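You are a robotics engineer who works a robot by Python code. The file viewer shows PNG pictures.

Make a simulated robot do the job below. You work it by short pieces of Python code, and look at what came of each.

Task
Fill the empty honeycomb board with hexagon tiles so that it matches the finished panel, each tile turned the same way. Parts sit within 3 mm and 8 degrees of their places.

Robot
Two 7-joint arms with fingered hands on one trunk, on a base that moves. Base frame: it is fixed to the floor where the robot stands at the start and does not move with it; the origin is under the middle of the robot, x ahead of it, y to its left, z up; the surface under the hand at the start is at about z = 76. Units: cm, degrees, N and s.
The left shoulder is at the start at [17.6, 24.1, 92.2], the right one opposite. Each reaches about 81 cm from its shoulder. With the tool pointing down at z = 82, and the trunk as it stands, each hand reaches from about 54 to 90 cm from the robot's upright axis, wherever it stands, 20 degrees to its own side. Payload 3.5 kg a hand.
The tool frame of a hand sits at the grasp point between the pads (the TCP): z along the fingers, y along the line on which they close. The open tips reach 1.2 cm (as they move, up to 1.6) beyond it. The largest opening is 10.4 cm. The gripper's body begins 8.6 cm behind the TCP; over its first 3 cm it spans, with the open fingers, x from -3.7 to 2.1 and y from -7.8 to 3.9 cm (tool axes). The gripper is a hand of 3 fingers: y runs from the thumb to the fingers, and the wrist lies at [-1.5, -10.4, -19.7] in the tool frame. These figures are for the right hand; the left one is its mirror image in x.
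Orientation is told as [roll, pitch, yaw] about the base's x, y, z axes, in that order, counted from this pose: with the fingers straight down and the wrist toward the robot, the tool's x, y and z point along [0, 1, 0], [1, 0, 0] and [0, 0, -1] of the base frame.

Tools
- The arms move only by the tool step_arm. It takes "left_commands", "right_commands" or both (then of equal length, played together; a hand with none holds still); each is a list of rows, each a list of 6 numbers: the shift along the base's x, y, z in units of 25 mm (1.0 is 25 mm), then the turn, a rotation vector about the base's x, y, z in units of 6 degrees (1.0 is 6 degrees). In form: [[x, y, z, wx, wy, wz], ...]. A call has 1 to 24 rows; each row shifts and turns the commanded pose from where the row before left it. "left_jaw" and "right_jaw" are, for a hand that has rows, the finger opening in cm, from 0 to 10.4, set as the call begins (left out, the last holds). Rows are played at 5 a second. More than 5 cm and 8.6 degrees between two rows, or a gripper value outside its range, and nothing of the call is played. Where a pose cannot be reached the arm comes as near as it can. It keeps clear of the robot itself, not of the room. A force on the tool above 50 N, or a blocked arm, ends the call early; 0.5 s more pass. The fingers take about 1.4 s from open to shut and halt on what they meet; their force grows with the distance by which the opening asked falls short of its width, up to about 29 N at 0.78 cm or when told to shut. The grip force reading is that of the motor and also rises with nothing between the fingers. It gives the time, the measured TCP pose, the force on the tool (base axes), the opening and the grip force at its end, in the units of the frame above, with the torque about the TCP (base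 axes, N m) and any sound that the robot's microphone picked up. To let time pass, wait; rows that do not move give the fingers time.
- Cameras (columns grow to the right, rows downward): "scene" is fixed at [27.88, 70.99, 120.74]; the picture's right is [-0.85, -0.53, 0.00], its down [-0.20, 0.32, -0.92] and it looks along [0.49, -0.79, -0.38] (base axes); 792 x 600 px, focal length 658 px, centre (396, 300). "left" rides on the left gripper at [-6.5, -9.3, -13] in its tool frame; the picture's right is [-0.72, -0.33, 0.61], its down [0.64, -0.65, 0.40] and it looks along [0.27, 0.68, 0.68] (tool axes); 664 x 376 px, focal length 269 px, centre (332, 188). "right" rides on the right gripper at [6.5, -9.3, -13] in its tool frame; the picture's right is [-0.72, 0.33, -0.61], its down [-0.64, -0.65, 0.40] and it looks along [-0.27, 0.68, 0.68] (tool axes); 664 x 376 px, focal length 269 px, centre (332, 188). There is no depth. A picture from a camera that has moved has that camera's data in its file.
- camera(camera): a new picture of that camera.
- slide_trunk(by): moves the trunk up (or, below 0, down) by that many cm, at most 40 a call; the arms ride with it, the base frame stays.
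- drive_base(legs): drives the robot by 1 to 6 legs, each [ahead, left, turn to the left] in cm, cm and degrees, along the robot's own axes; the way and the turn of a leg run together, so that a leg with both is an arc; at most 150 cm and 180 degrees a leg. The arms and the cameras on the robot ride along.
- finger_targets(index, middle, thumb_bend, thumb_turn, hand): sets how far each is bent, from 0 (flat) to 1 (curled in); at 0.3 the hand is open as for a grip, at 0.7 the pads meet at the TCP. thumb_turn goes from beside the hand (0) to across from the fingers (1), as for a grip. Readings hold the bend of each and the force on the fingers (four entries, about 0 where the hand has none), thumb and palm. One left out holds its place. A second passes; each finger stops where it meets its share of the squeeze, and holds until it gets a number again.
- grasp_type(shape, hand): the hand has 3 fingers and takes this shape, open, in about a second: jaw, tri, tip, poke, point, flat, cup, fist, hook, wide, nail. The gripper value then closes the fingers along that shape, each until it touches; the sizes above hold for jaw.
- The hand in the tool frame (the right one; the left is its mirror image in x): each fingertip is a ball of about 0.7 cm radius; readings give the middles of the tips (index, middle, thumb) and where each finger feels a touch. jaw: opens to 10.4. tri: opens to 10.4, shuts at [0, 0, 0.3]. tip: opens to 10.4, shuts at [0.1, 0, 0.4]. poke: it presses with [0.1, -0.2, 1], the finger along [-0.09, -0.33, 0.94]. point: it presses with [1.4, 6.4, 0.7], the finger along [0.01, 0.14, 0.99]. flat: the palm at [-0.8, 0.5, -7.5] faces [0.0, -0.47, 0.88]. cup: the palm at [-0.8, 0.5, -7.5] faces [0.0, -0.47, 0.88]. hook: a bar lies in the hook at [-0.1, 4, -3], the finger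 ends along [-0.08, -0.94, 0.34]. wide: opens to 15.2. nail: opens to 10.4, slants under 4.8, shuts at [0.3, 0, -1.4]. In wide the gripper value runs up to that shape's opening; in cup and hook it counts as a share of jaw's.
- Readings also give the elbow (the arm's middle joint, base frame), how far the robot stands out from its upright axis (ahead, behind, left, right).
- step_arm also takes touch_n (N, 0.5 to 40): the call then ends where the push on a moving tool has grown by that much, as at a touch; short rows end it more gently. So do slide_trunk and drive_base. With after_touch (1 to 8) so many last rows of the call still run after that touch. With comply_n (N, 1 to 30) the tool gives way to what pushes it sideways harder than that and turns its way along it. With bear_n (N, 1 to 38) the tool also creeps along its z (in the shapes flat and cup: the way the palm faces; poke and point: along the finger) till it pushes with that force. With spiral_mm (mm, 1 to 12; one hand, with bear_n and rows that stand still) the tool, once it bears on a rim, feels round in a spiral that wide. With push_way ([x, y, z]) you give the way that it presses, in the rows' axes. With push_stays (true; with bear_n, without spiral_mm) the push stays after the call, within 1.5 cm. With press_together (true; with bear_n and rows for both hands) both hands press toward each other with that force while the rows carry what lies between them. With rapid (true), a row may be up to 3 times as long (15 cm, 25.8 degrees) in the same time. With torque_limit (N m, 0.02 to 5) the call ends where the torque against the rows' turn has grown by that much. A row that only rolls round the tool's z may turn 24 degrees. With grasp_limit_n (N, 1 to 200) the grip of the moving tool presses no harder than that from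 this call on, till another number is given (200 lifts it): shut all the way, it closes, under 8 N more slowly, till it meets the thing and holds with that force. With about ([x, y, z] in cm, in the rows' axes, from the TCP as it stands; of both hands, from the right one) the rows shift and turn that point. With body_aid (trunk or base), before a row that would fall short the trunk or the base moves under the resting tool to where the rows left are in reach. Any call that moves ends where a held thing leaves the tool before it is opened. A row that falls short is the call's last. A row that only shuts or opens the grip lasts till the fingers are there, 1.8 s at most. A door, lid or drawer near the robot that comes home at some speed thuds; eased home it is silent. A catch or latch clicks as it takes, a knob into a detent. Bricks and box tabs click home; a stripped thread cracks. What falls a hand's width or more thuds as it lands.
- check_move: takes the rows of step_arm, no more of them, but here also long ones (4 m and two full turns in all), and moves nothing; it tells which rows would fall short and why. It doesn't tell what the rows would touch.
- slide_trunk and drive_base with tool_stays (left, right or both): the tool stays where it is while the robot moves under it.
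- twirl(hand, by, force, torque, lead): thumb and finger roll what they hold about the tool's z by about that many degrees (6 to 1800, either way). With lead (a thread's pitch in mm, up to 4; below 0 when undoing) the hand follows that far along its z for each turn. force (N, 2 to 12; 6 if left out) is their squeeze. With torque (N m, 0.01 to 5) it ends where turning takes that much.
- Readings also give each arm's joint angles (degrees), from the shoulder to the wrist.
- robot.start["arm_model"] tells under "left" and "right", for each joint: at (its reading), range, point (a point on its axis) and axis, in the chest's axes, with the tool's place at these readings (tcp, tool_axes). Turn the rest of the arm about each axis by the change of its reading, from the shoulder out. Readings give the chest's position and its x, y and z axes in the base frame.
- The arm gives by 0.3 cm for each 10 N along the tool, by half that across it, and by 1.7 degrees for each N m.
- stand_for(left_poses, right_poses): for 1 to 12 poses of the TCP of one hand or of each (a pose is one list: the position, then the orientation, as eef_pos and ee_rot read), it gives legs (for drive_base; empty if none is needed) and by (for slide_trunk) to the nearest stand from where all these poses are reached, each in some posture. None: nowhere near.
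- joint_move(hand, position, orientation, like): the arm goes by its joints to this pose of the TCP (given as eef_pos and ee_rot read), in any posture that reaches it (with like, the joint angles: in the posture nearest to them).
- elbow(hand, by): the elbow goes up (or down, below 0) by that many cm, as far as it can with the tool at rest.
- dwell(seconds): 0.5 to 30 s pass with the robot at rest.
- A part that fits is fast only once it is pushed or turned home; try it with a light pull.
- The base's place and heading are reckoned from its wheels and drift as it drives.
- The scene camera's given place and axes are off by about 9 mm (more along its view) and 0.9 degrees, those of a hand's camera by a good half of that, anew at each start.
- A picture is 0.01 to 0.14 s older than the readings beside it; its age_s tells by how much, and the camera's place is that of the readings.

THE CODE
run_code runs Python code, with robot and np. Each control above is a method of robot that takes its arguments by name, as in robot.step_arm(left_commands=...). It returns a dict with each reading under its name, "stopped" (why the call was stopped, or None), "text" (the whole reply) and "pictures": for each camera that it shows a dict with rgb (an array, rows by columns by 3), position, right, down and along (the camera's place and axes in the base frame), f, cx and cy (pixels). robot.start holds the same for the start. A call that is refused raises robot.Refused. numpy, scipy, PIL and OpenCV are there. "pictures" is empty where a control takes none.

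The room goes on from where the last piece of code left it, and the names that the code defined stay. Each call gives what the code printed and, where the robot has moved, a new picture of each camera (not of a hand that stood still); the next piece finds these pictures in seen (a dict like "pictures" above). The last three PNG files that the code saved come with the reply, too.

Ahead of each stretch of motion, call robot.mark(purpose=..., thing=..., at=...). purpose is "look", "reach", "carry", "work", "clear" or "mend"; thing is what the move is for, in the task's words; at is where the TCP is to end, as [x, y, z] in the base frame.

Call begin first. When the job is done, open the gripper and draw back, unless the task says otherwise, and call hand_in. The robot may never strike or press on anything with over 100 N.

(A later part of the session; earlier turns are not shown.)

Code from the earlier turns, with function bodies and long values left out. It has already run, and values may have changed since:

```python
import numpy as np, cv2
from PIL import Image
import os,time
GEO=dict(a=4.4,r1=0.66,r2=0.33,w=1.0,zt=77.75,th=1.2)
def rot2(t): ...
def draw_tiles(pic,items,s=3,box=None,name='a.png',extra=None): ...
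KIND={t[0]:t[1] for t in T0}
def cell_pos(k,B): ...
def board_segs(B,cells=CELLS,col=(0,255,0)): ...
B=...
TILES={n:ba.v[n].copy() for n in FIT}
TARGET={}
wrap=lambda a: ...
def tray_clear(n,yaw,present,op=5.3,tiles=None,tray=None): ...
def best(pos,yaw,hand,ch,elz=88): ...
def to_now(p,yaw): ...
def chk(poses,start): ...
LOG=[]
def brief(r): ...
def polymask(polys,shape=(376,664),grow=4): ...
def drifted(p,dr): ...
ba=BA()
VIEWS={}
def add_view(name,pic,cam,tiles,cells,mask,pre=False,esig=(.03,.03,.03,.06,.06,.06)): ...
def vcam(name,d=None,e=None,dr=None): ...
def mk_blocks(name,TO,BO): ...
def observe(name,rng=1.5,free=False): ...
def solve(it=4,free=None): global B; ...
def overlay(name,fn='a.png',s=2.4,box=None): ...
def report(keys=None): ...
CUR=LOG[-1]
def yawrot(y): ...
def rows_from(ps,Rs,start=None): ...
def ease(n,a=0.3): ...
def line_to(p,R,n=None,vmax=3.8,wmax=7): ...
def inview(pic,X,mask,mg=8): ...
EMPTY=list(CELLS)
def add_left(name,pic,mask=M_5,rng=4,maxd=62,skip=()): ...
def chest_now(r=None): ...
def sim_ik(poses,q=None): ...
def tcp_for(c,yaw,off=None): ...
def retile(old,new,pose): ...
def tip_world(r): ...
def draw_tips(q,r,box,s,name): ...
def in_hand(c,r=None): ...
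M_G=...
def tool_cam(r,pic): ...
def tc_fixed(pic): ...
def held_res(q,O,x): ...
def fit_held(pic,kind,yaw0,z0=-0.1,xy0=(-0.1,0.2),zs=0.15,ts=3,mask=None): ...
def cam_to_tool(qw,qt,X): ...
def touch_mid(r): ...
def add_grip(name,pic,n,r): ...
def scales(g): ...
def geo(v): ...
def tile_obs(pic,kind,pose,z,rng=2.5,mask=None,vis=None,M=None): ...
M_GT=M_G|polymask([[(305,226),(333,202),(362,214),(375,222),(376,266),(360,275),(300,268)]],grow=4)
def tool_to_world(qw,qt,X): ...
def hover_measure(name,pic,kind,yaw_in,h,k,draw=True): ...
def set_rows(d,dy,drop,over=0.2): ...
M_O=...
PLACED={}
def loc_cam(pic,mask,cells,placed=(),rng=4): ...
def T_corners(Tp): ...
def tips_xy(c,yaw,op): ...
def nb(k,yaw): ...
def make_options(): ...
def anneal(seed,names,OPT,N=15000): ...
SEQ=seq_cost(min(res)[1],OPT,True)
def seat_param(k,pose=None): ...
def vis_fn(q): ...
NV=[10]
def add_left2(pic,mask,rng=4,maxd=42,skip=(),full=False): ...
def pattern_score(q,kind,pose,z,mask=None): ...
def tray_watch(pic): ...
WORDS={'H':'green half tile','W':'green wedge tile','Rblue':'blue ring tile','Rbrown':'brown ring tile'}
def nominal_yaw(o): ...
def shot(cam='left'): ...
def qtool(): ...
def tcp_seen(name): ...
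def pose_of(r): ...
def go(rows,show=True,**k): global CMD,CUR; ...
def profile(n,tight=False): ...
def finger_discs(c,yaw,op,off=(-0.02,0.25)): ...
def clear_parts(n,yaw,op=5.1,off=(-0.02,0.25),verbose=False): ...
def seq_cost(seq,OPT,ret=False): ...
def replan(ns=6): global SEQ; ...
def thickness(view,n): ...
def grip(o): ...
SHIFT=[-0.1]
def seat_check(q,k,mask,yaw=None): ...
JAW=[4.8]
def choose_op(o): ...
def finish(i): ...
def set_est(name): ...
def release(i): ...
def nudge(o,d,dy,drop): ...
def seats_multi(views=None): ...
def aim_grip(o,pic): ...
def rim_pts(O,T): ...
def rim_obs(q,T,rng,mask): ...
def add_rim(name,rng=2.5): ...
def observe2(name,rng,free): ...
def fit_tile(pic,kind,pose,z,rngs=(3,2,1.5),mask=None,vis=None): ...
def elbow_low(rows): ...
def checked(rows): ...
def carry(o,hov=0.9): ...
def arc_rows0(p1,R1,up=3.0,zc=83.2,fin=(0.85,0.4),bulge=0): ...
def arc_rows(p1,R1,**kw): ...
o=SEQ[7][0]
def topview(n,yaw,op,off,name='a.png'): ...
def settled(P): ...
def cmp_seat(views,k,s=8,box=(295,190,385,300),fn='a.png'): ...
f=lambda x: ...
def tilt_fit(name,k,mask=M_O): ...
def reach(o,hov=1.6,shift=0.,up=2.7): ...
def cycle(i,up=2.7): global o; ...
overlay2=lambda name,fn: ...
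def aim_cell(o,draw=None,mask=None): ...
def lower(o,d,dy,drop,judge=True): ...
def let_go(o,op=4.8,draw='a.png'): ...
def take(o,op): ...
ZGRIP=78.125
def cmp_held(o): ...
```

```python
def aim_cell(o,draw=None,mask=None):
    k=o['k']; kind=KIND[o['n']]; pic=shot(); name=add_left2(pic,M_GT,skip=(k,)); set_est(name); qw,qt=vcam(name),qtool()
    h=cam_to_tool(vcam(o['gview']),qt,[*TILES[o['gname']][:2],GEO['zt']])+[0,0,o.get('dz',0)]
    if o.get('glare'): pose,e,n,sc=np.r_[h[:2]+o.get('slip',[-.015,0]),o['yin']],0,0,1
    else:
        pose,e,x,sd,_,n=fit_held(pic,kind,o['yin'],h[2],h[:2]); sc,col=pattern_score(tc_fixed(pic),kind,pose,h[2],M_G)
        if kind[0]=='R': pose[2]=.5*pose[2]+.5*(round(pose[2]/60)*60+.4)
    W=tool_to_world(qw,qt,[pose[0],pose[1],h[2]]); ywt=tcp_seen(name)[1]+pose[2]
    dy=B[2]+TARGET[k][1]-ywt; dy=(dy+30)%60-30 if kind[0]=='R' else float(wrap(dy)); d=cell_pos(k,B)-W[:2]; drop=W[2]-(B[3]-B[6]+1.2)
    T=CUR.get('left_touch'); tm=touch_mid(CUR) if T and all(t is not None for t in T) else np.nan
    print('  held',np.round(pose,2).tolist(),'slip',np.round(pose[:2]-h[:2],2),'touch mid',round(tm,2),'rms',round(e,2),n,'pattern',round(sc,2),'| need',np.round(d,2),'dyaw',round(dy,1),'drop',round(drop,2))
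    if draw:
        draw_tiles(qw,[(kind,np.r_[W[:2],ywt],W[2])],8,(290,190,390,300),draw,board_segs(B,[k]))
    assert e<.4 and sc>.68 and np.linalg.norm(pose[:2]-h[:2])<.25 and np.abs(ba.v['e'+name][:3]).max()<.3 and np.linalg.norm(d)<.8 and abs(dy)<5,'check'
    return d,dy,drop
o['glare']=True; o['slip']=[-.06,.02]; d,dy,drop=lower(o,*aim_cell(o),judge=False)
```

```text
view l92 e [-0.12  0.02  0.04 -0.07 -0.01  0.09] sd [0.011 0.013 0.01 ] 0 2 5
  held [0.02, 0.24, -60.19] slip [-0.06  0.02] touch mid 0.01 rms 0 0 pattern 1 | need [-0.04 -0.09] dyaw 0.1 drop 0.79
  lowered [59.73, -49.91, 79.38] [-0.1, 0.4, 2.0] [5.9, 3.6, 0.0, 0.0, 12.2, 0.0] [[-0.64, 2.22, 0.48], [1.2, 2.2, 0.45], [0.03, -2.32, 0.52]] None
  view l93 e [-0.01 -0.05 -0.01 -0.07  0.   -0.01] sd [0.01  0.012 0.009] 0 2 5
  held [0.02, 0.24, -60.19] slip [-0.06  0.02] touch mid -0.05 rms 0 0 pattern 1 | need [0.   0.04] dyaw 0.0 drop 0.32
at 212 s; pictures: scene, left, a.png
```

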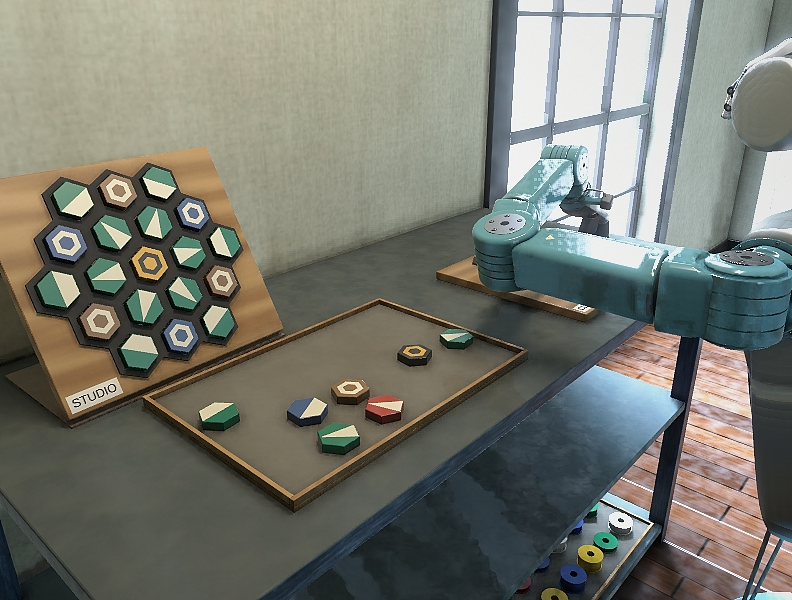

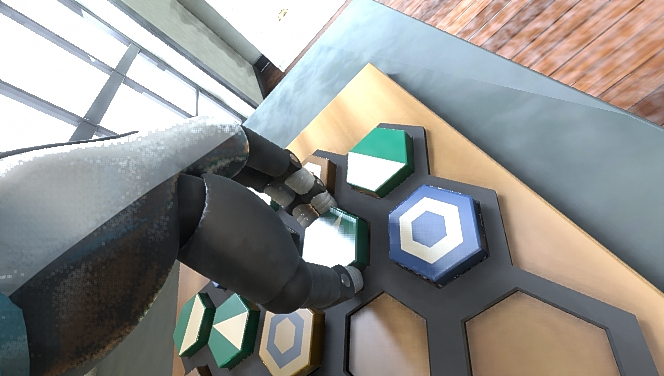

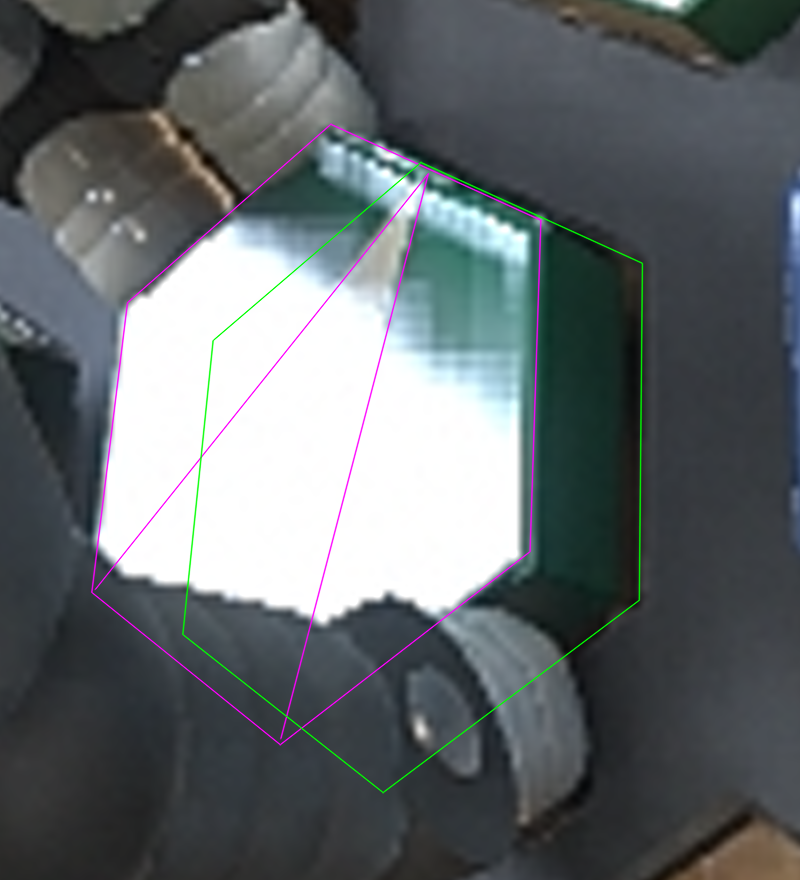

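```python
release(11)
```

```text
open 4.64 [0.4, 1.4, 0.0, 0.1, 1.2, 0.0] [0.7, 0.2, 1.6] [[-0.98, 3.19, 1.17], [1.09, 4.1, 0.19], [-0.33, -3.53, 1.12]]
  view l94 e [-0.   -0.05 -0.01 -0.07  0.01 -0.02] sd [0.01  0.012 0.009] 0 2 5
  track [[0.01, -0.1, -0.11], [0.02, 0.06, -0.11], [0.02, 0.06, -0.11], [0.01, -0.01, 0.04], [-0.01, -0.01, 0.01]]
at 214 s; pictures: scene, left, a.png
```

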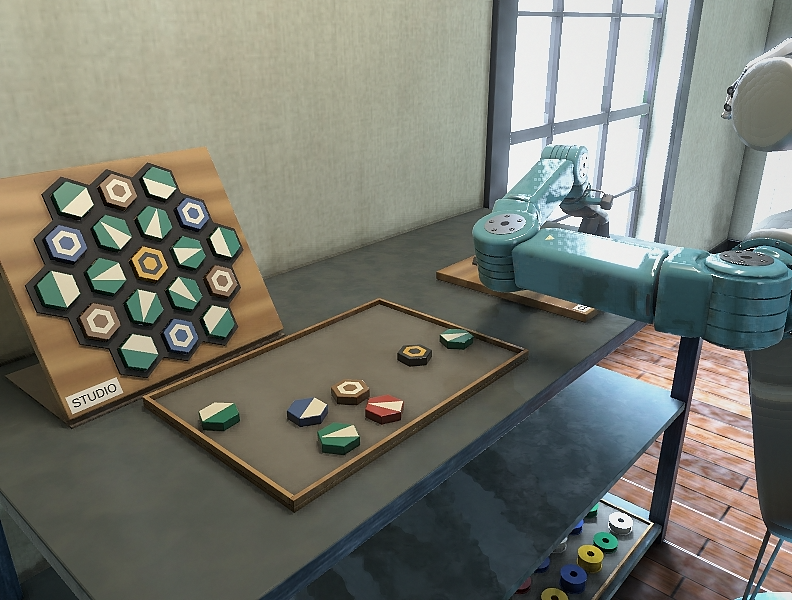

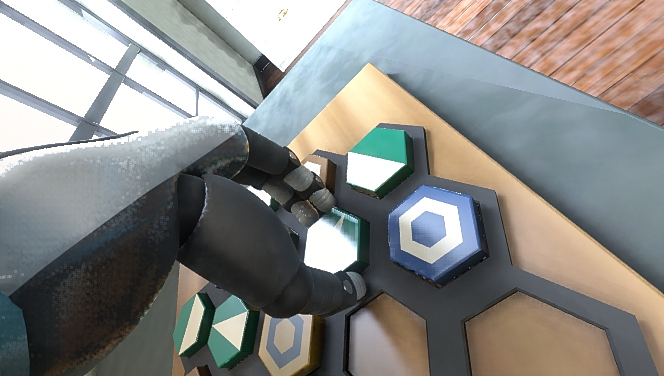

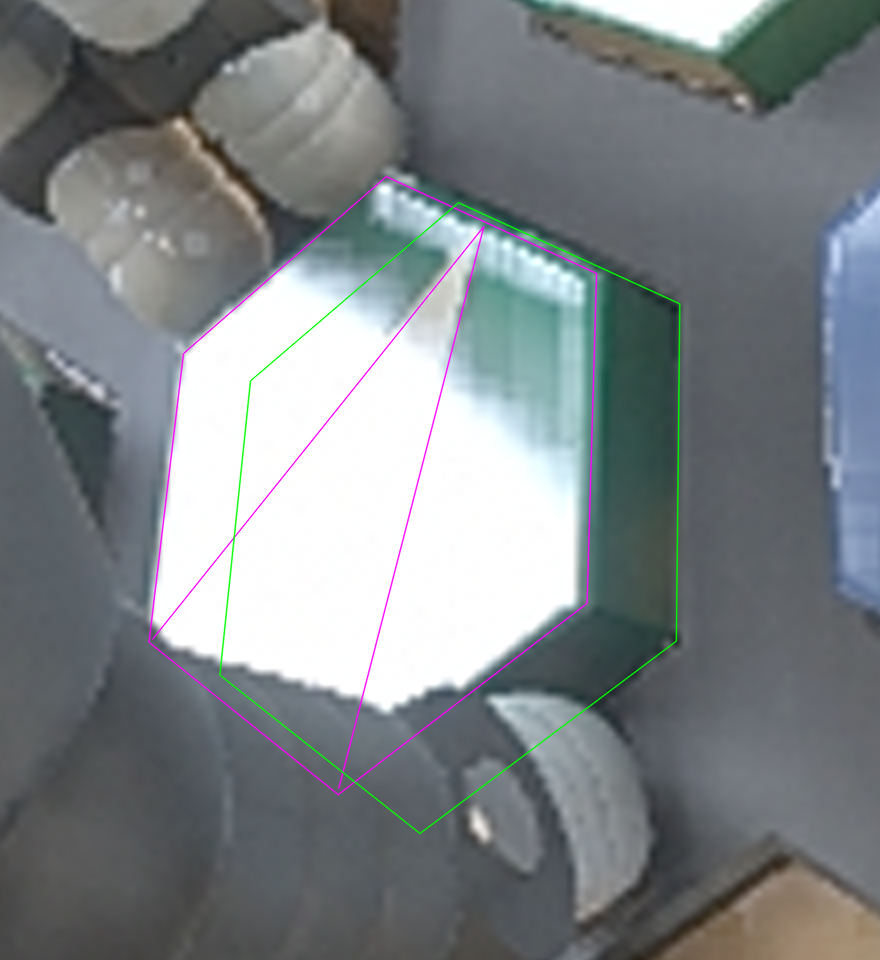

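```python
SHIFT[0]=-0.12; SEQ[12][0]['minsc']=.6; cycle(12)
```

```text
W4 -> (2, 1) neighbour at fingers/thumb True False
  tray (scene camera): changed or hidden: []
  opening [ 5.   -0.04  0.22  0.33  1.47]
  rows 22 lowest elbow 91.9 joint margin 16
  t 218.5 pos [67.36, 19.91, 79.77] rot [-0.2, 0.0, -70.8] F [-0.5, 0.8, 0.6] w 4.55 elbow [39.54, 20.76, 94.34] stop None
  tile W4 shift [0.   0.12 0.58] rms 0.08 13 pattern 1.0 [76, 96, 76]
  view l95 e [ 0.02 -0.11 -0.    0.03  0.02 -0.06] sd [0.012 0.014 0.023] 5 0 0
  correction [-0.   -0.11 -1.6 ] 0.5 vs commanded [ 0.    0.11 -0.  ]
  down [67.38, 19.82, 78.15] [0.0, -1.0, 0.0] [0.1, 0.1, 0.1, 0.1, 0.0, 0.0] None None
  view l96 e [ 0.02 -0.01 -0.02 -0.03  0.04  0.02] sd [0.011 0.014 0.021] 5 0 0
  height over tile top 0.12
  grip w 3.98 f 10.2 [3.7, 2.4, 0.0, 0.1, 6.2, 0.0] [[-0.62, 2.17, 0.38], [1.16, 2.2, 0.48], [-0.05, -2.15, 0.37]] [0.1, 0.7, -0.3]
  view l97 e [ 0.02  0.   -0.01 -0.04  0.03  0.01] sd [0.012 0.018 0.022] 5 0 0
  in hand [-0.06  0.26 -0.13] 120.9 touch mid 0.02 moved [ 0.02 -0.03  0.96] z 78.13
  rows 21 lowest elbow 89.2 joint margin 19
  t 225.3 pos [66.63, -42.01, 80.17] rot [-0.1, 0.2, -40.8] F [0.3, -0.9, -0.4] w 3.81 elbow [61.65, -8.05, 89.45] stop None
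  view l98 e [-0.08 -0.07 -0.02 -0.05  0.02  0.02] sd [0.007 0.007 0.007] 0 3 12
  held [-0.02, 0.22, 119.08] slip [ 0.04 -0.04] touch mid -0.01 rms 0.25 10 pattern 1.0 | need [0.04 0.03] dyaw 1.7 drop 0.98
  lowered [66.74, -41.88, 79.38] [0.1, 0.8, 2.8] [8.5, 4.0, 0.0, 0.0, 10.0, 0.0] [[-0.7, 2.34, 0.59], [1.03, 2.24, 0.49], [-0.16, -2.23, 0.2]] None
  view l99 e [ 0.01  0.04 -0.02  0.05  0.01 -0.01] sd [0.006 0.006 0.006] 0 3 11
  held [-0.02, 0.2, 120.31] slip [ 0.04 -0.06] touch mid 0.03 rms 0.27 10 pattern 1.0 | need [-0.05  0.01] dyaw -0.5 drop 0.26
  open 4.42 [1.9, 1.3, 0.0, 0.1, 0.3, 0.0] [-1.7, 1.2, 2.5] [[-1.01, 3.12, 1.2], [0.95, 4.08, 0.27], None]
  view l100 e [ 0.02  0.05 -0.03  0.01 -0.01 -0.01] sd [0.006 0.006 0.005] 0 3 11
   (2, 1) flat fit [ 0.06 -0.02 -0.25] rms 0.3 | x,y,yaw,z,tilts [ 0.   -0.    0.78  0.06  3.26 -0.47] +- [0.05 1.15 0.69]
  track [[0.0, 0.11, -0.0], [-0.01, 0.01, -0.03], [-0.06, 0.03, 0.08], [0.03, 0.02, 0.1], [0.0, 0.03, 0.08]]
at 228 s; pictures: scene, left, a.png
```

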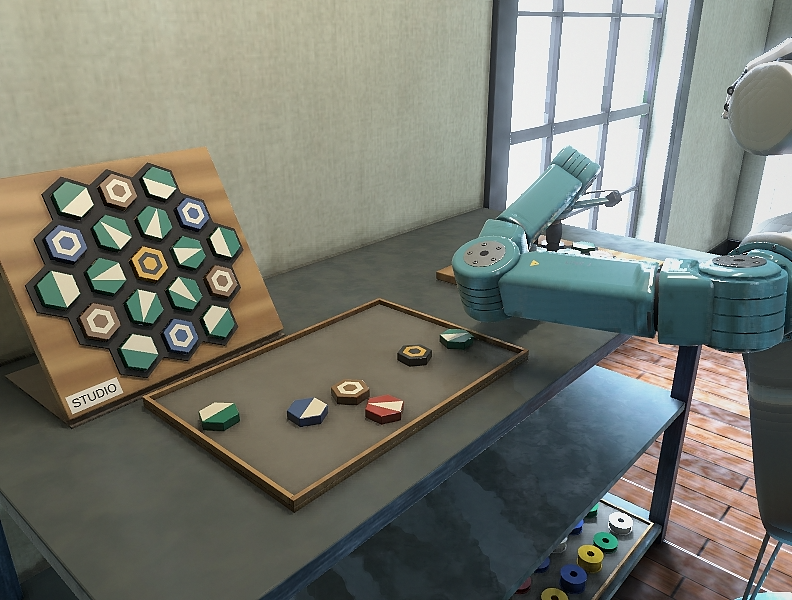

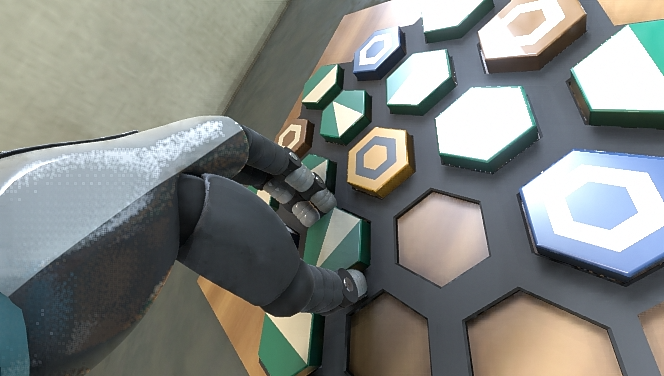

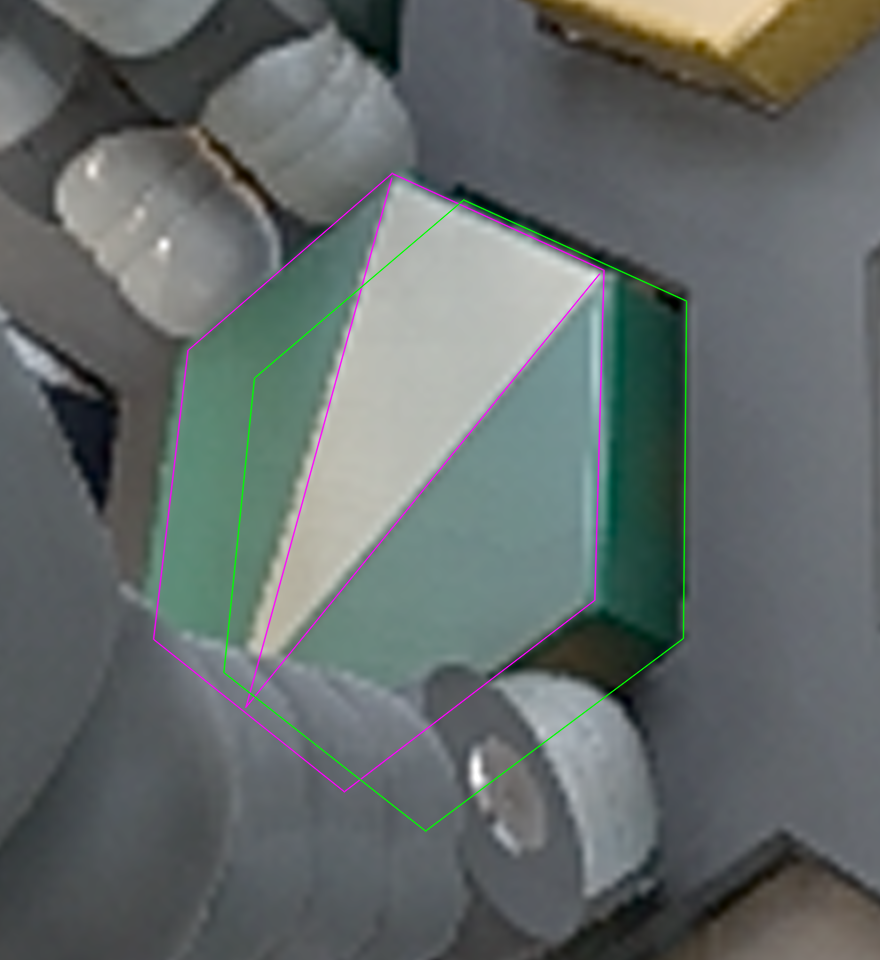

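```python
SHIFT[0]=-0.08; cycle(13)
v='l%d'%NV[0]
for k in VIEWS[v]['placed']: tilt_fit(v,k,M_GT)
```

```text
H1 -> (4, 0) neighbour at fingers/thumb False False
  tray (scene camera): changed or hidden: []
  opening [ 5.   -0.04  0.22  0.33  1.53]
  rows 22 lowest elbow 89.2 joint margin 20
  t 232.4 pos [82.82, 23.44, 79.79] rot [-0.1, -0.1, -3.2] F [-0.3, 0.1, -0.2] w 4.6 elbow [46.33, 18.27, 93.17] stop None
  tile H1 shift [-0.01 -0.08 -0.07] rms 0.19 10 pattern 1.0 [52, 100, 74]
  view l101 e [ 0.07  0.1  -0.03 -0.01  0.07 -0.  ] sd [0.014 0.016 0.015] 2 0 0
  correction [-0.06  0.01 -1.56] -0.1 vs commanded [ 0.06 -0.01 -0.04]
  down [82.83, 23.45, 78.01] [-0.1, -0.4, -0.2] [0.0, 0.0, 0.0, 0.1, 0.0, 0.1] None None
  view l102 e [ 0.05 -0.08 -0.03 -0.05  0.03 -0.  ] sd [0.012 0.014 0.013] 2 0 0
  height over tile top 0.0
  grip w 3.97 f 9.9 [6.2, 3.8, 0.1, 0.1, 9.9, 0.0] [[-0.61, 2.18, 0.41], [0.99, 2.24, 0.42], [0.02, -2.2, 0.28]] [0.2, 0.0, 0.9]
  view l103 e [ 0.01  0.11 -0.05  0.04  0.14 -0.01] sd [0.013 0.018 0.015] 2 0 0
  in hand [-0.03  0.16 -0.21] 180.0 touch mid 0.0 moved [ 0.06 -0.03 -0.02] z 78.3
  rows 22 lowest elbow 88.3 joint margin 6
  t 240.2 pos [56.18, -40.02, 80.02] rot [-0.3, 0.2, -40.0] F [0.2, -0.2, -1.2] w 3.91 elbow [61.65, -8.18, 91.79] stop None
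  view l104 e [-0.03  0.01  0.01  0.04 -0.02 -0.03] sd [0.015 0.017 0.026] 0 1 10
  held [-0.02, 0.11, 181.29] slip [ 0.01 -0.05] touch mid 0.01 rms 0.12 8 pattern 0.98 | need [0.04 0.03] dyaw -1.3 drop 0.81
  lowered [56.12, -40.03, 79.51] [0.0, 0.1, -0.7] [6.1, 3.4, 0.1, 0.1, 9.6, 0.0] [[-0.58, 2.17, 0.4], [1.11, 2.2, 0.35], [-0.03, -2.13, 0.38]] None
  view l105 e [ 0.   -0.02  0.05  0.    0.01  0.03] sd [0.014 0.015 0.025] 0 1 10
  held [-0.02, 0.11, 181.06] slip [ 0.01 -0.05] touch mid 0.03 rms 0.15 8 pattern 0.99 | need [-0.02  0.01] dyaw -0.3 drop 0.21
  open 4.79 [1.1, 0.5, 0.0, 0.0, 0.0, 0.0] [0.2, 0.4, 1.1] [[-0.97, 3.19, 1.21], [0.73, 2.98, 1.25], None]
  view l106 e [-0.05 -0.09  0.15 -0.04 -0.03  0.01] sd [0.015 0.016 0.025] 0 1 10
   (4, 0) flat fit [ 0.06 -0.04 -0.01] rms 0.17 | x,y,yaw,z,tilts [-0.04 -0.01  0.29  0.08  0.51  0.73] +- [0.07 1.39 0.8 ]
  track [[0.06, -0.01, -0.04], [0.08, 0.02, -0.13], [-0.02, 0.03, -0.08], [0.0, 0.01, 0.03], [0.01, 0.01, -0.03]]
   (2, 2) flat fit [-0.03 -0.    0.18] rms 0.15 | x,y,yaw,z,tilts [-0.01 -0.02  0.2  -0.01  0.05 -0.38] +- [0.03 0.84 0.49]
   (1, 3) flat fit [ 0.01 -0.07 -3.02] rms 0.25 | x,y,yaw,z,tilts [-0.03 -0.04 -0.77  0.02  0.1  -0.05] +- [0.03 0.46 0.46]
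   (1, 2) flat fit [-0.01 -0.05 -1.05] rms 0.2 | x,y,yaw,z,tilts [-0.02 -0.03 -0.67  0.01  0.3  -0.92] +- [0.03 0.69 0.52]
   (4, 2) flat fit [-0.01  0.03  2.36] rms 0.15 | x,y,yaw,z,tilts [-0.01  0.01  0.54 -0.   -0.85 -0.2 ] +- [0.04 0.59 0.79]
   (0, 2) flat fit [-0.13  0.05 -0.76] rms 0.19 | x,y,yaw,z,tilts [-0.   -0.    0.75 -0.03  0.33 -0.63] +- [0.02 0.74 0.58]
   (2, 4) flat fit [-0.08  0.1   0.23] rms 0.11 | x,y,yaw,z,tilts [-0.01 -0.01  0.69 -0.05 -0.33 -0.75] +- [0.05 1.47 0.43]
   (2, 3) flat fit [-0.05  0.04 -1.  ] rms 0.18 | x,y,yaw,z,tilts [-0.   -0.   -1.19 -0.02 -0.66 -0.22] +- [0.03 0.46 0.5 ]
   (3, 3) flat fit [-0.04 -0.09  0.54] rms 0.08 | x,y,yaw,z,tilts [-0.04 -0.07  0.85  0.01 -0.33 -0.37] +- [0.05 0.57 0.65]
   (4, 1) flat fit [-0.02 -0.01  1.73] rms 0.37 | x,y,yaw,z,tilts [ 0.   -0.03  1.41 -0.03 -0.23  0.67] +- [0.05 0.56 0.54]
   (3, 2) flat fit [ 0.01 -0.06  0.05] rms 0.16 | x,y,yaw,z,tilts [-0.01 -0.05  0.5   0.01  0.28 -0.36] +- [0.04 0.55 0.51]
at 243 s; pictures: scene, left, a.png
```

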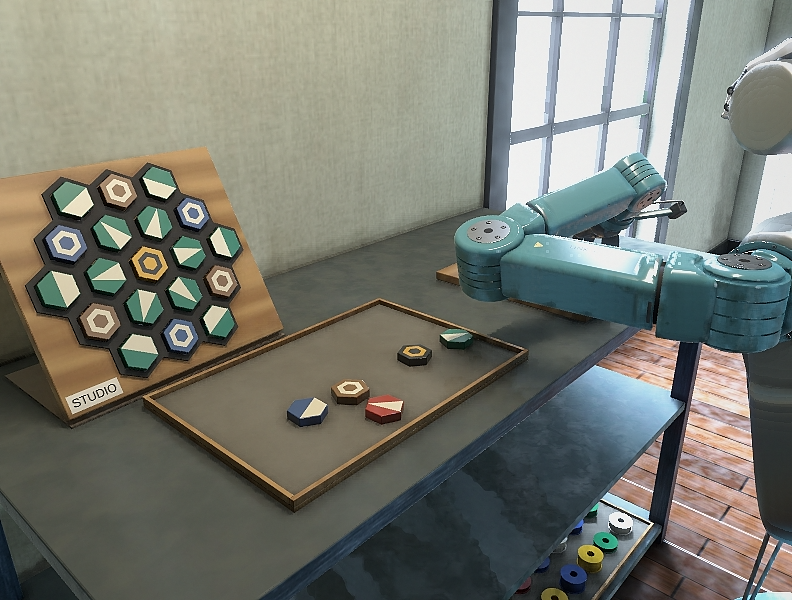

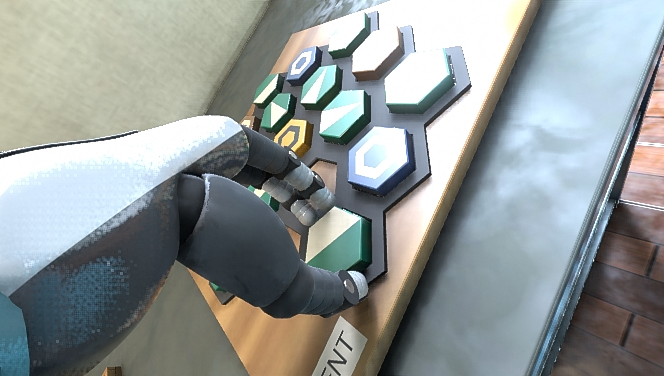

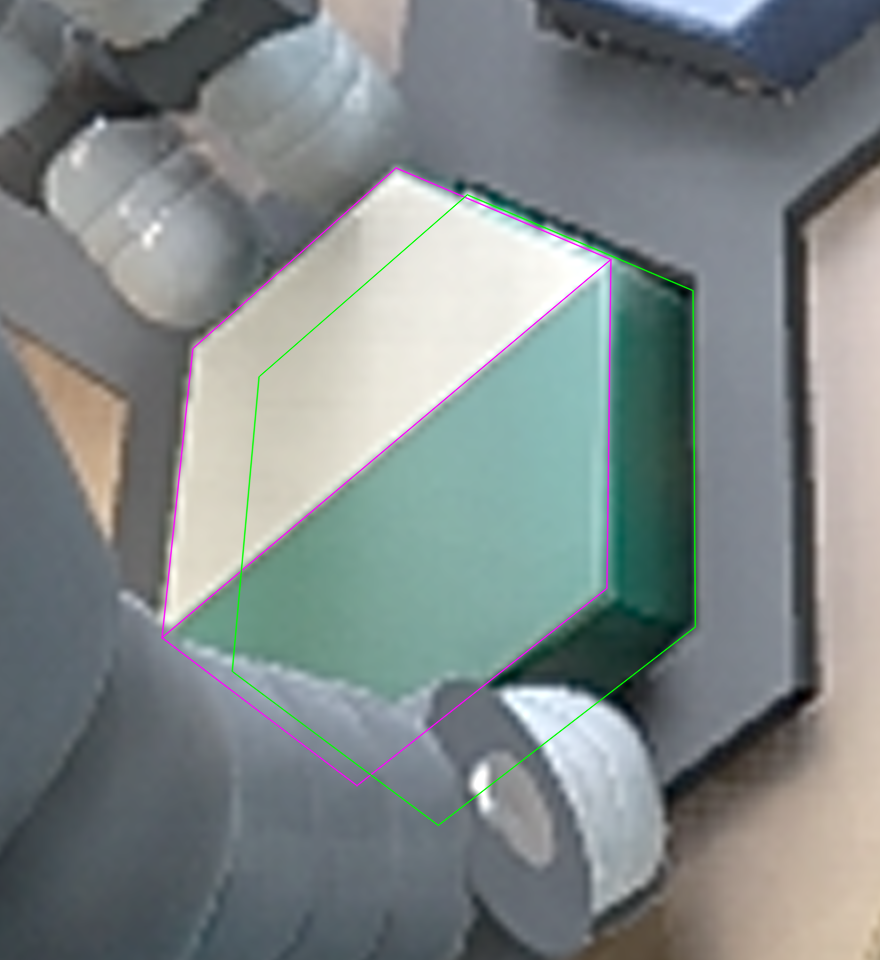

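```python
cycle(14)
```

```text
W6 -> (3, 1) neighbour at fingers/thumb True False
  tray (scene camera): changed or hidden: []
  opening [ 5.12 -0.04  0.22  0.39  1.89]
  rows 15 lowest elbow 92.2 joint margin 7
  t 246.1 pos [67.68, -10.67, 79.71] rot [0.1, 0.2, -5.2] F [-0.2, 0.7, -0.4] w 4.81 elbow [48.02, 17.19, 92.29] stop None
  tile W6 shift [-0.04 -0.06  0.32] rms 0.05 12 pattern 1.0 [56, 108, 85]
  view l107 e [ 0.01  0.03  0.03  0.03  0.04 -0.04] sd [0.016 0.011 0.028] 2 0 0
  correction [-0.01  0.04 -1.54] 0.2 vs commanded [ 0.01 -0.04 -0.06]
  down [67.87, -10.35, 78.0] [-0.8, 0.0, 0.2] [0.1, 0.0, 0.0, 0.0, 0.0, 0.1] None None
  view l108 e [ 0.    0.04  0.01 -0.11  0.01  0.03] sd [0.015 0.01  0.027] 2 0 0
  height over tile top 0.09
  grip w 3.79 f 10.4 [6.6, 3.6, 0.0, 0.0, 9.9, 0.1] [[-0.59, 2.15, 0.41], [1.15, 2.1, 0.37], [-0.01, -2.35, 0.26]] [0.3, 0.1, 1.0]
  view l109 e [-0.    0.02 -0.02 -0.06 -0.02  0.04] sd [0.028 0.012 0.032] 2 0 0
  in hand [-0.08  0.09 -0.09] -119.6 touch mid -0.11 moved [ 0.07 -0.04  0.7 ] z 78.15
  rows 20 lowest elbow 88.8 joint margin 7
  t 253.3 pos [60.96, -43.81, 79.96] rot [0.1, 0.1, -100.2] F [0.7, -0.8, -0.1] w 3.86 elbow [62.03, -7.99, 89.17] stop None
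  view l110 e [ 0.02 -0.08  0.01 -0.01  0.04  0.  ] sd [0.01  0.011 0.015] 0 1 7
  held [0.21, 0.09, -137.39] slip [0.29 0.01] touch mid -0.15 rms 0.12 7 pattern 0.72 | need [-0.04  0.26] dyaw 17.6 drop 0.79
Traceback (most recent call last):
  File "code80", line 2, in <module>
    cycle(14)
    ~~~~~^^^^
  File "code69", line 13, in cycle
    o['op']=choose_op(o); reach(o,shift=SHIFT[0],up=up); aim_grip(o,shot()); set_est('l%d'%NV[0]); take(o,o['op']); finish(i)
                                                                                                                    ~~~~~~^^^
  File "code47", line 32, in finish
    o,cl,nf,nt=SEQ[i]; carry(o,hov=0.9); lower(o,*aim_cell(o)); release(i)
                                                  ~~~~~~~~^^^
  File "code76", line 15, in aim_cell
    assert e<.4 and sc>.68 and np.linalg.norm(pose[:2]-h[:2])<.25 and np.abs(ba.v['e'+name][:3]).max()<.3 and np.linalg.norm(d)<.8 and abs(dy)<5,'check'
           ^^^^^^^^^^^^^^^^^^^^^^^^^^^^^^^^^^^^^^^^^^^^^^^^^^^^^^^^^^^^^^^^^^^^^^^^^^^^^^^^^^^^^^^^^^^^^^^^^^^^^^^^^^^^^^^^^^^^^^^^^^^^^^^^^^^^^
AssertionError: check
at 253 s; pictures: scene, left
```

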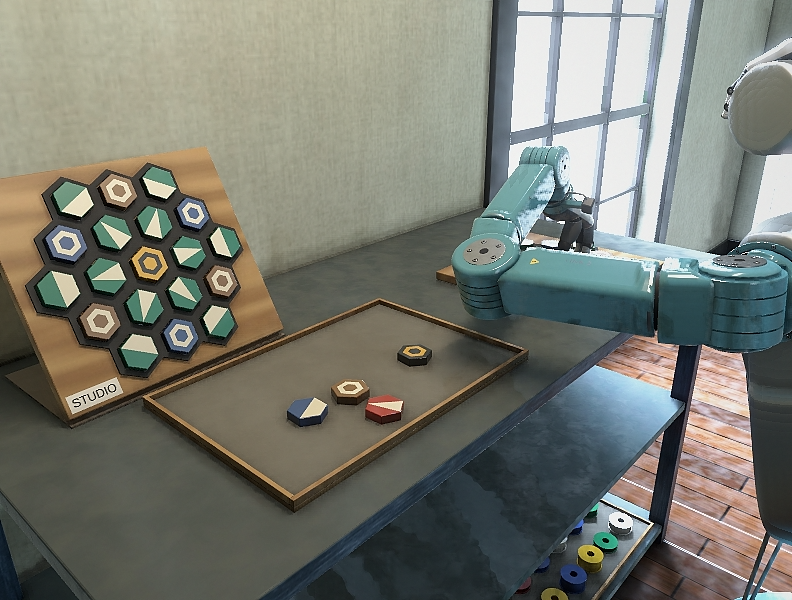

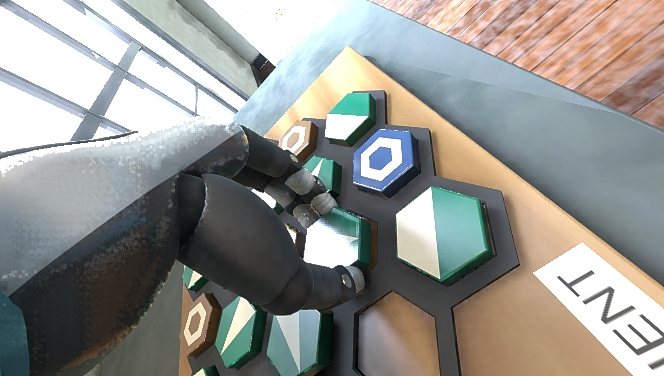

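```python
cmp_held(o); v='l%d'%NV[0]
for k in VIEWS[v]['placed']: tilt_fit(v,k,M_GT)
cmp_seat([v],(2,1),9,(200,285,345,376),'b.png')
```

```text
[[-0.59, 2.15, 0.41], [1.15, 2.1, 0.37], [-0.01, -2.35, 0.26]] [[-0.6, 2.68, 0.42], [1.06, 2.63, 0.46], [-0.03, -2.83, 0.29]]
[[-0.59, 2.06, 0.42], [1.01, 2.08, 0.41], [-0.07, -2.37, 0.39]] [[-0.6, 2.68, 0.42], [1.04, 2.58, 0.43], [-0.03, -2.83, 0.29]]
   (1, 1) flat fit [ 0.04 -0.    0.58] rms 0.16 | x,y,yaw,z,tilts [ 0.01  0.    0.77  0.01  0.11 -0.35] +- [0.03 0.5  0.71]
   (0, 1) flat fit [-0.05  0.    0.46] rms 0.11 | x,y,yaw,z,tilts [-0.02 -0.02  0.74 -0.02 -0.04 -0.09] +- [0.03 0.34 0.34]
   (4, 2) flat fit [0.06 0.08 0.89] rms 0.11 | x,y,yaw,z,tilts [ 0.02  0.04  0.05 -0.01 -0.41  0.69] +- [0.05 0.48 0.81]
   (3, 3) flat fit [-0.05 -0.06  0.04] rms 0.22 | x,y,yaw,z,tilts [-0.03  0.    0.12  0.03 -0.2   0.45] +- [0.03 0.53 0.97]
   (4, 1) flat fit [-0.04 -0.02  0.61] rms 0.22 | x,y,yaw,z,tilts [-0.03  0.    1.01  0.01 -0.14 -0.01] +- [0.04 0.38 0.41]
   (2, 1) flat fit [ 0.06 -0.04 -1.65] rms 0.15 | x,y,yaw,z,tilts [-0.01 -0.06  1.6   0.05  3.67  0.06] +- [0.06 0.84 0.68]
   (4, 0) flat fit [ 0.03  0.01 -0.64] rms 0.15 | x,y,yaw,z,tilts [ 0.02  0.03 -0.47  0.08  1.86  0.71] +- [0.05 0.76 0.64]
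at 253 s; pictures: a.png, b.png
```

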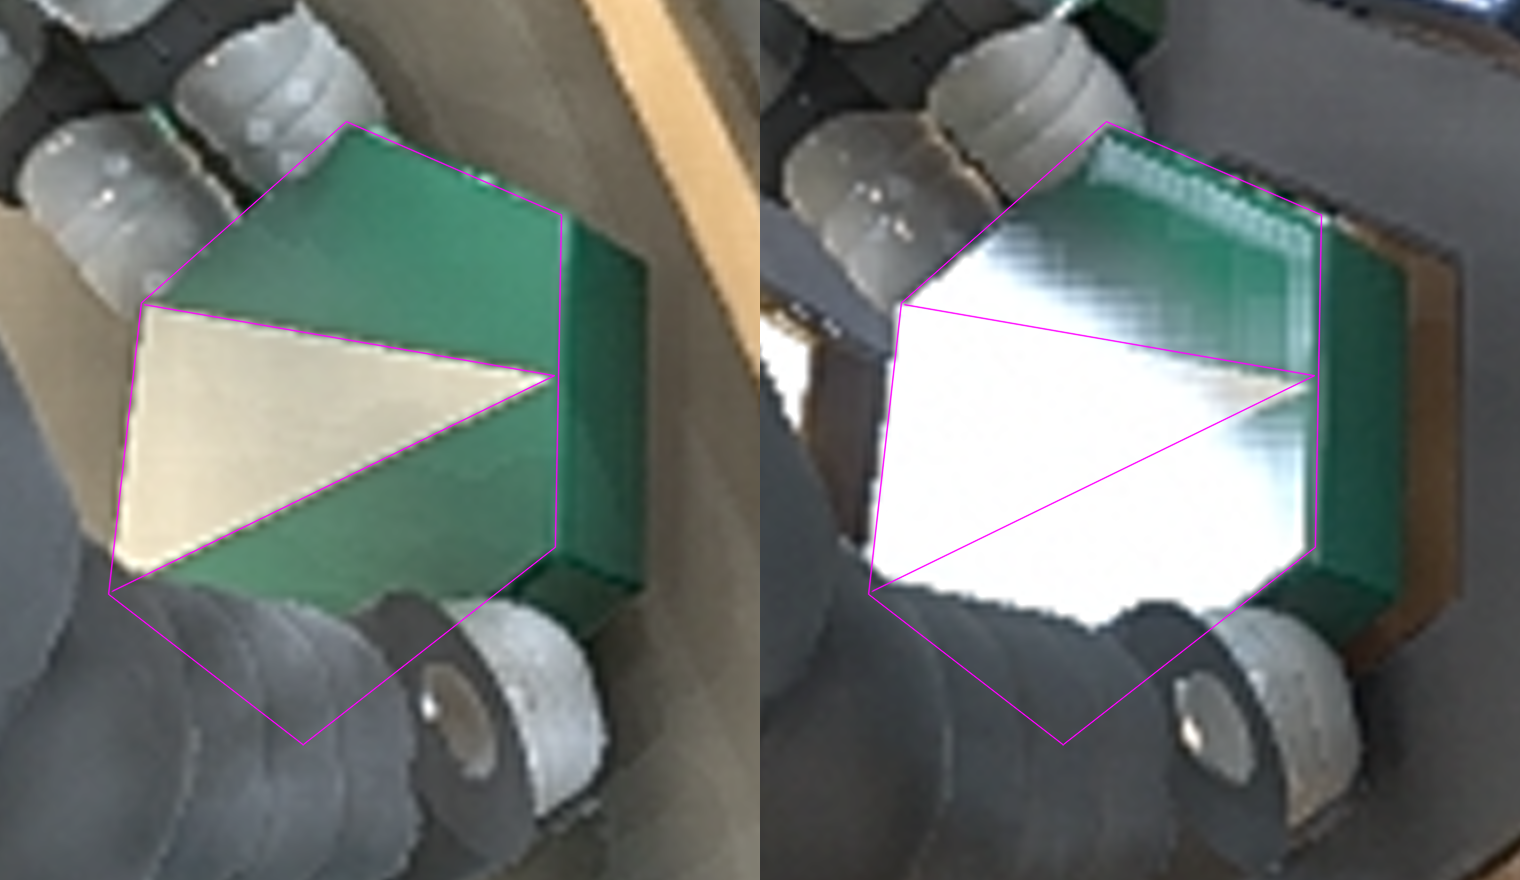

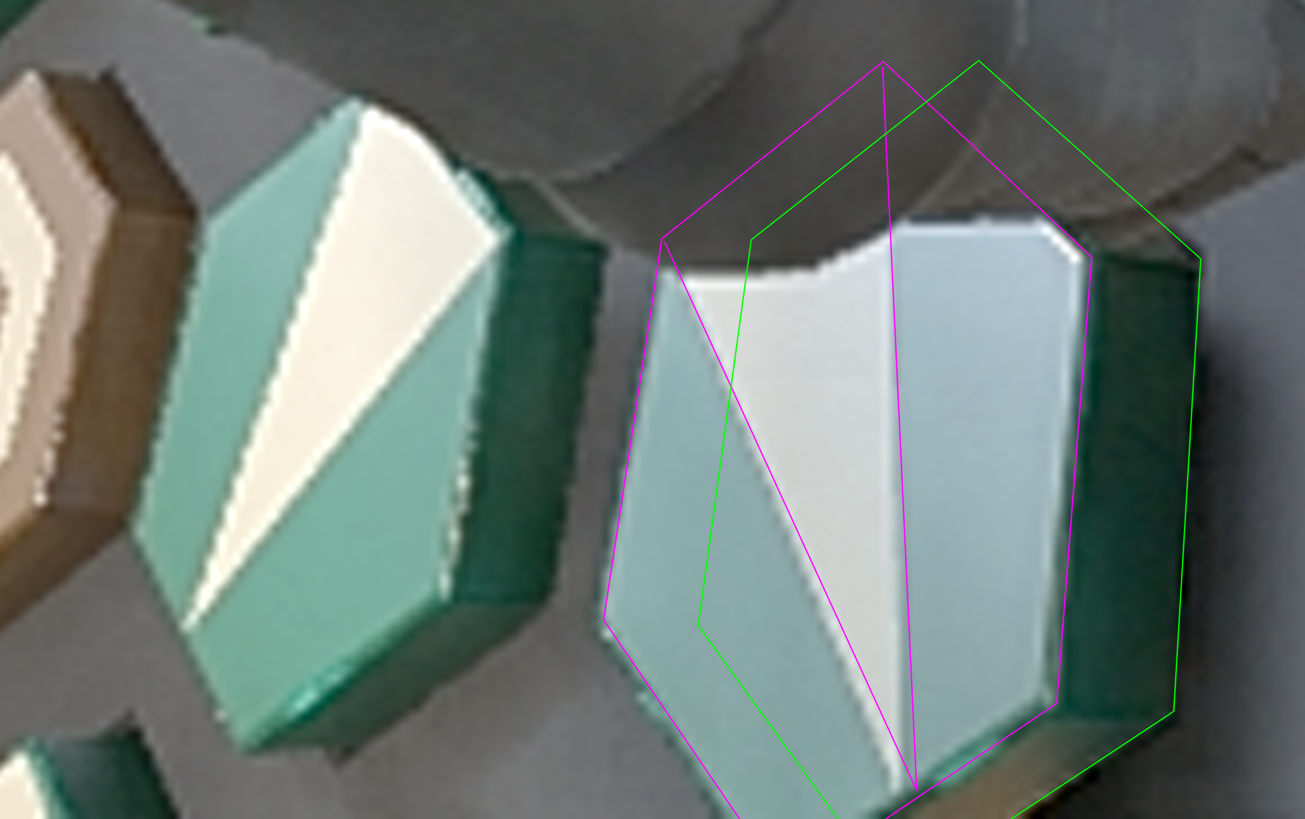

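```python
o['glare']=True; o['slip']=[-.045,.02]; d,dy,drop=lower(o,*aim_cell(o),judge=False)
```

```text
view l111 e [ 0.02 -0.08  0.01 -0.01  0.04  0.  ] sd [0.009 0.01  0.014] 0 1 7
  held [-0.12, 0.11, -119.56] slip [-0.04  0.02] touch mid -0.15 rms 0 0 pattern 1 | need [-0.12 -0.06] dyaw -0.3 drop 0.79
  lowered [60.89, -44.02, 79.42] [-0.2, -0.6, 1.8] [7.9, 3.7, 0.0, 0.0, 10.4, 0.1] [[-0.61, 2.19, 0.47], [1.02, 2.03, 0.42], [0.02, -2.31, 0.27]] None
  view l112 e [-0.    0.   -0.   -0.08  0.04 -0.02] sd [0.009 0.009 0.013] 0 1 7
  held [-0.12, 0.11, -119.56] slip [-0.04  0.02] touch mid -0.1 rms 0 0 pattern 1 | need [-0.    0.03] dyaw 0.2 drop 0.28
at 255 s; pictures: scene, left, a.png
```

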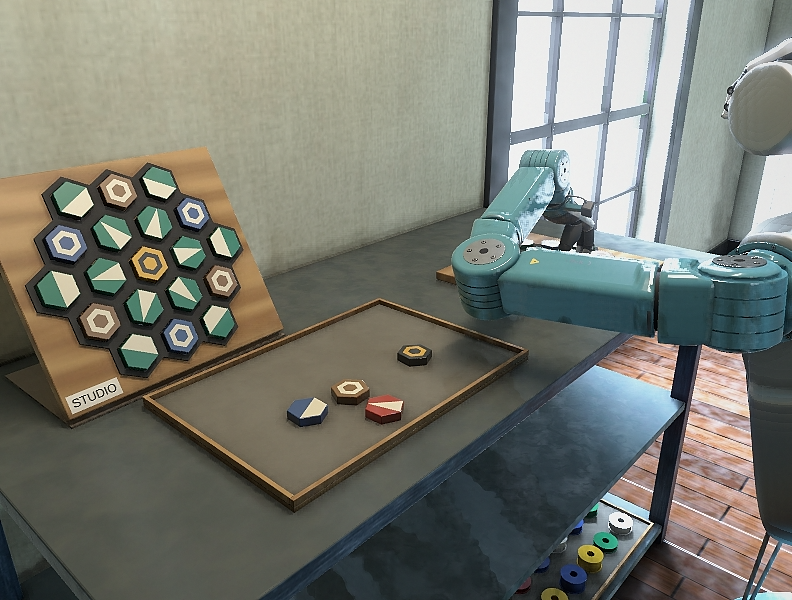

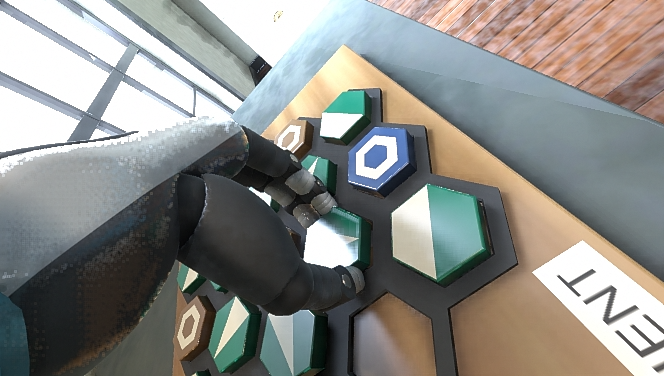

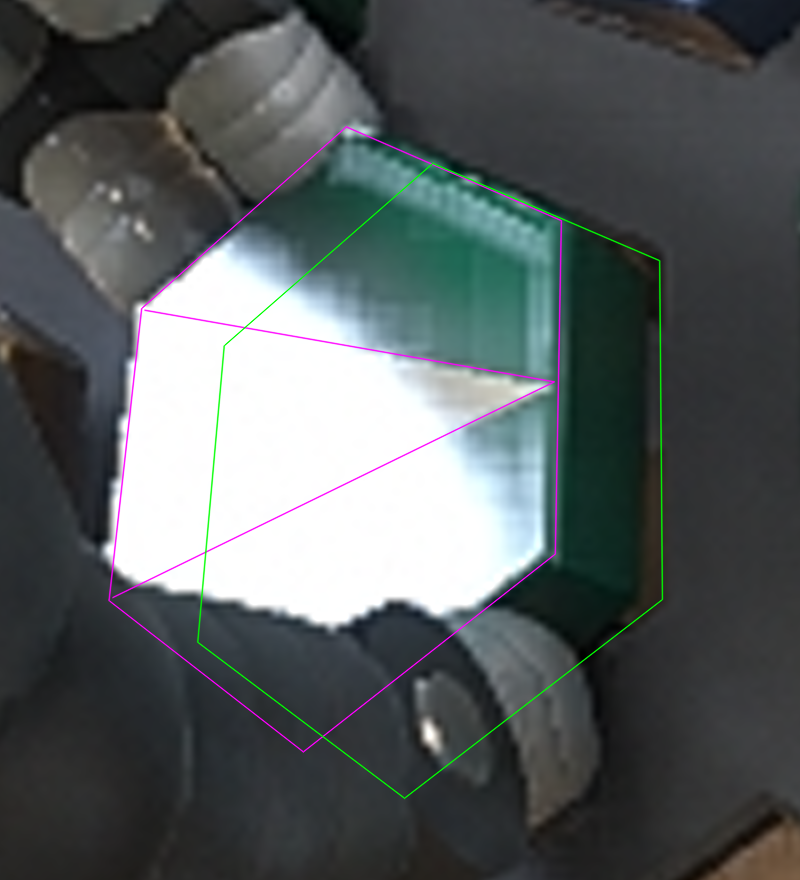

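```python
def let_go2(i,yh,op=4.62):
    o,cl,nf,nt=SEQ[i]; k=o['k']; robot.mark(purpose='clear',thing=WORDS[KIND[o['n']]],at=CUR['left_eef_pos'])
    s=rot2(CUR['left_ee_rot'][2])@[(yh-.02)/2.5,0]
    r=go([[0,0,0,0,0,0],[*s,0.03/2.5,0,0,0],[0,0,0,0,0,0]],left_jaw=op,show=False); JAW[0]=op; SHIFT[0]=-0.03
    print('  open',r['left_grip_width'],r['left_finger forces'],r['left_force'],r.get('left_touch'),r['left_fingertips'])
    name=add_left2(shot(),M_GT,skip=(k,)); set_est(name)
    if not o.get('glare'): tilt_fit(name,k)
    EMPTY.remove(k); PLACED[k]=o['n']; seat_param(k); cmp_seat([name],k,8,(285,185,395,305))
let_go2(14,-0.12)
```

```text
open 4.74 [0.5, 2.0, 0.0, 0.1, 0.9, 0.0] [0.0, 0.9, 3.0] [[-0.9, 3.13, 1.14], [1.03, 4.05, 0.3], [-0.4, -3.59, 1.34]] [[-0.6, 3.07, 0.37], [0.96, 3.0, 0.32], [0.0, -3.18, 0.29]]
  view l113 e [ 0.1   0.01  0.03 -0.02 -0.05 -0.01] sd [0.009 0.009 0.013] 0 1 7
at 256 s; pictures: scene, left, a.png
```

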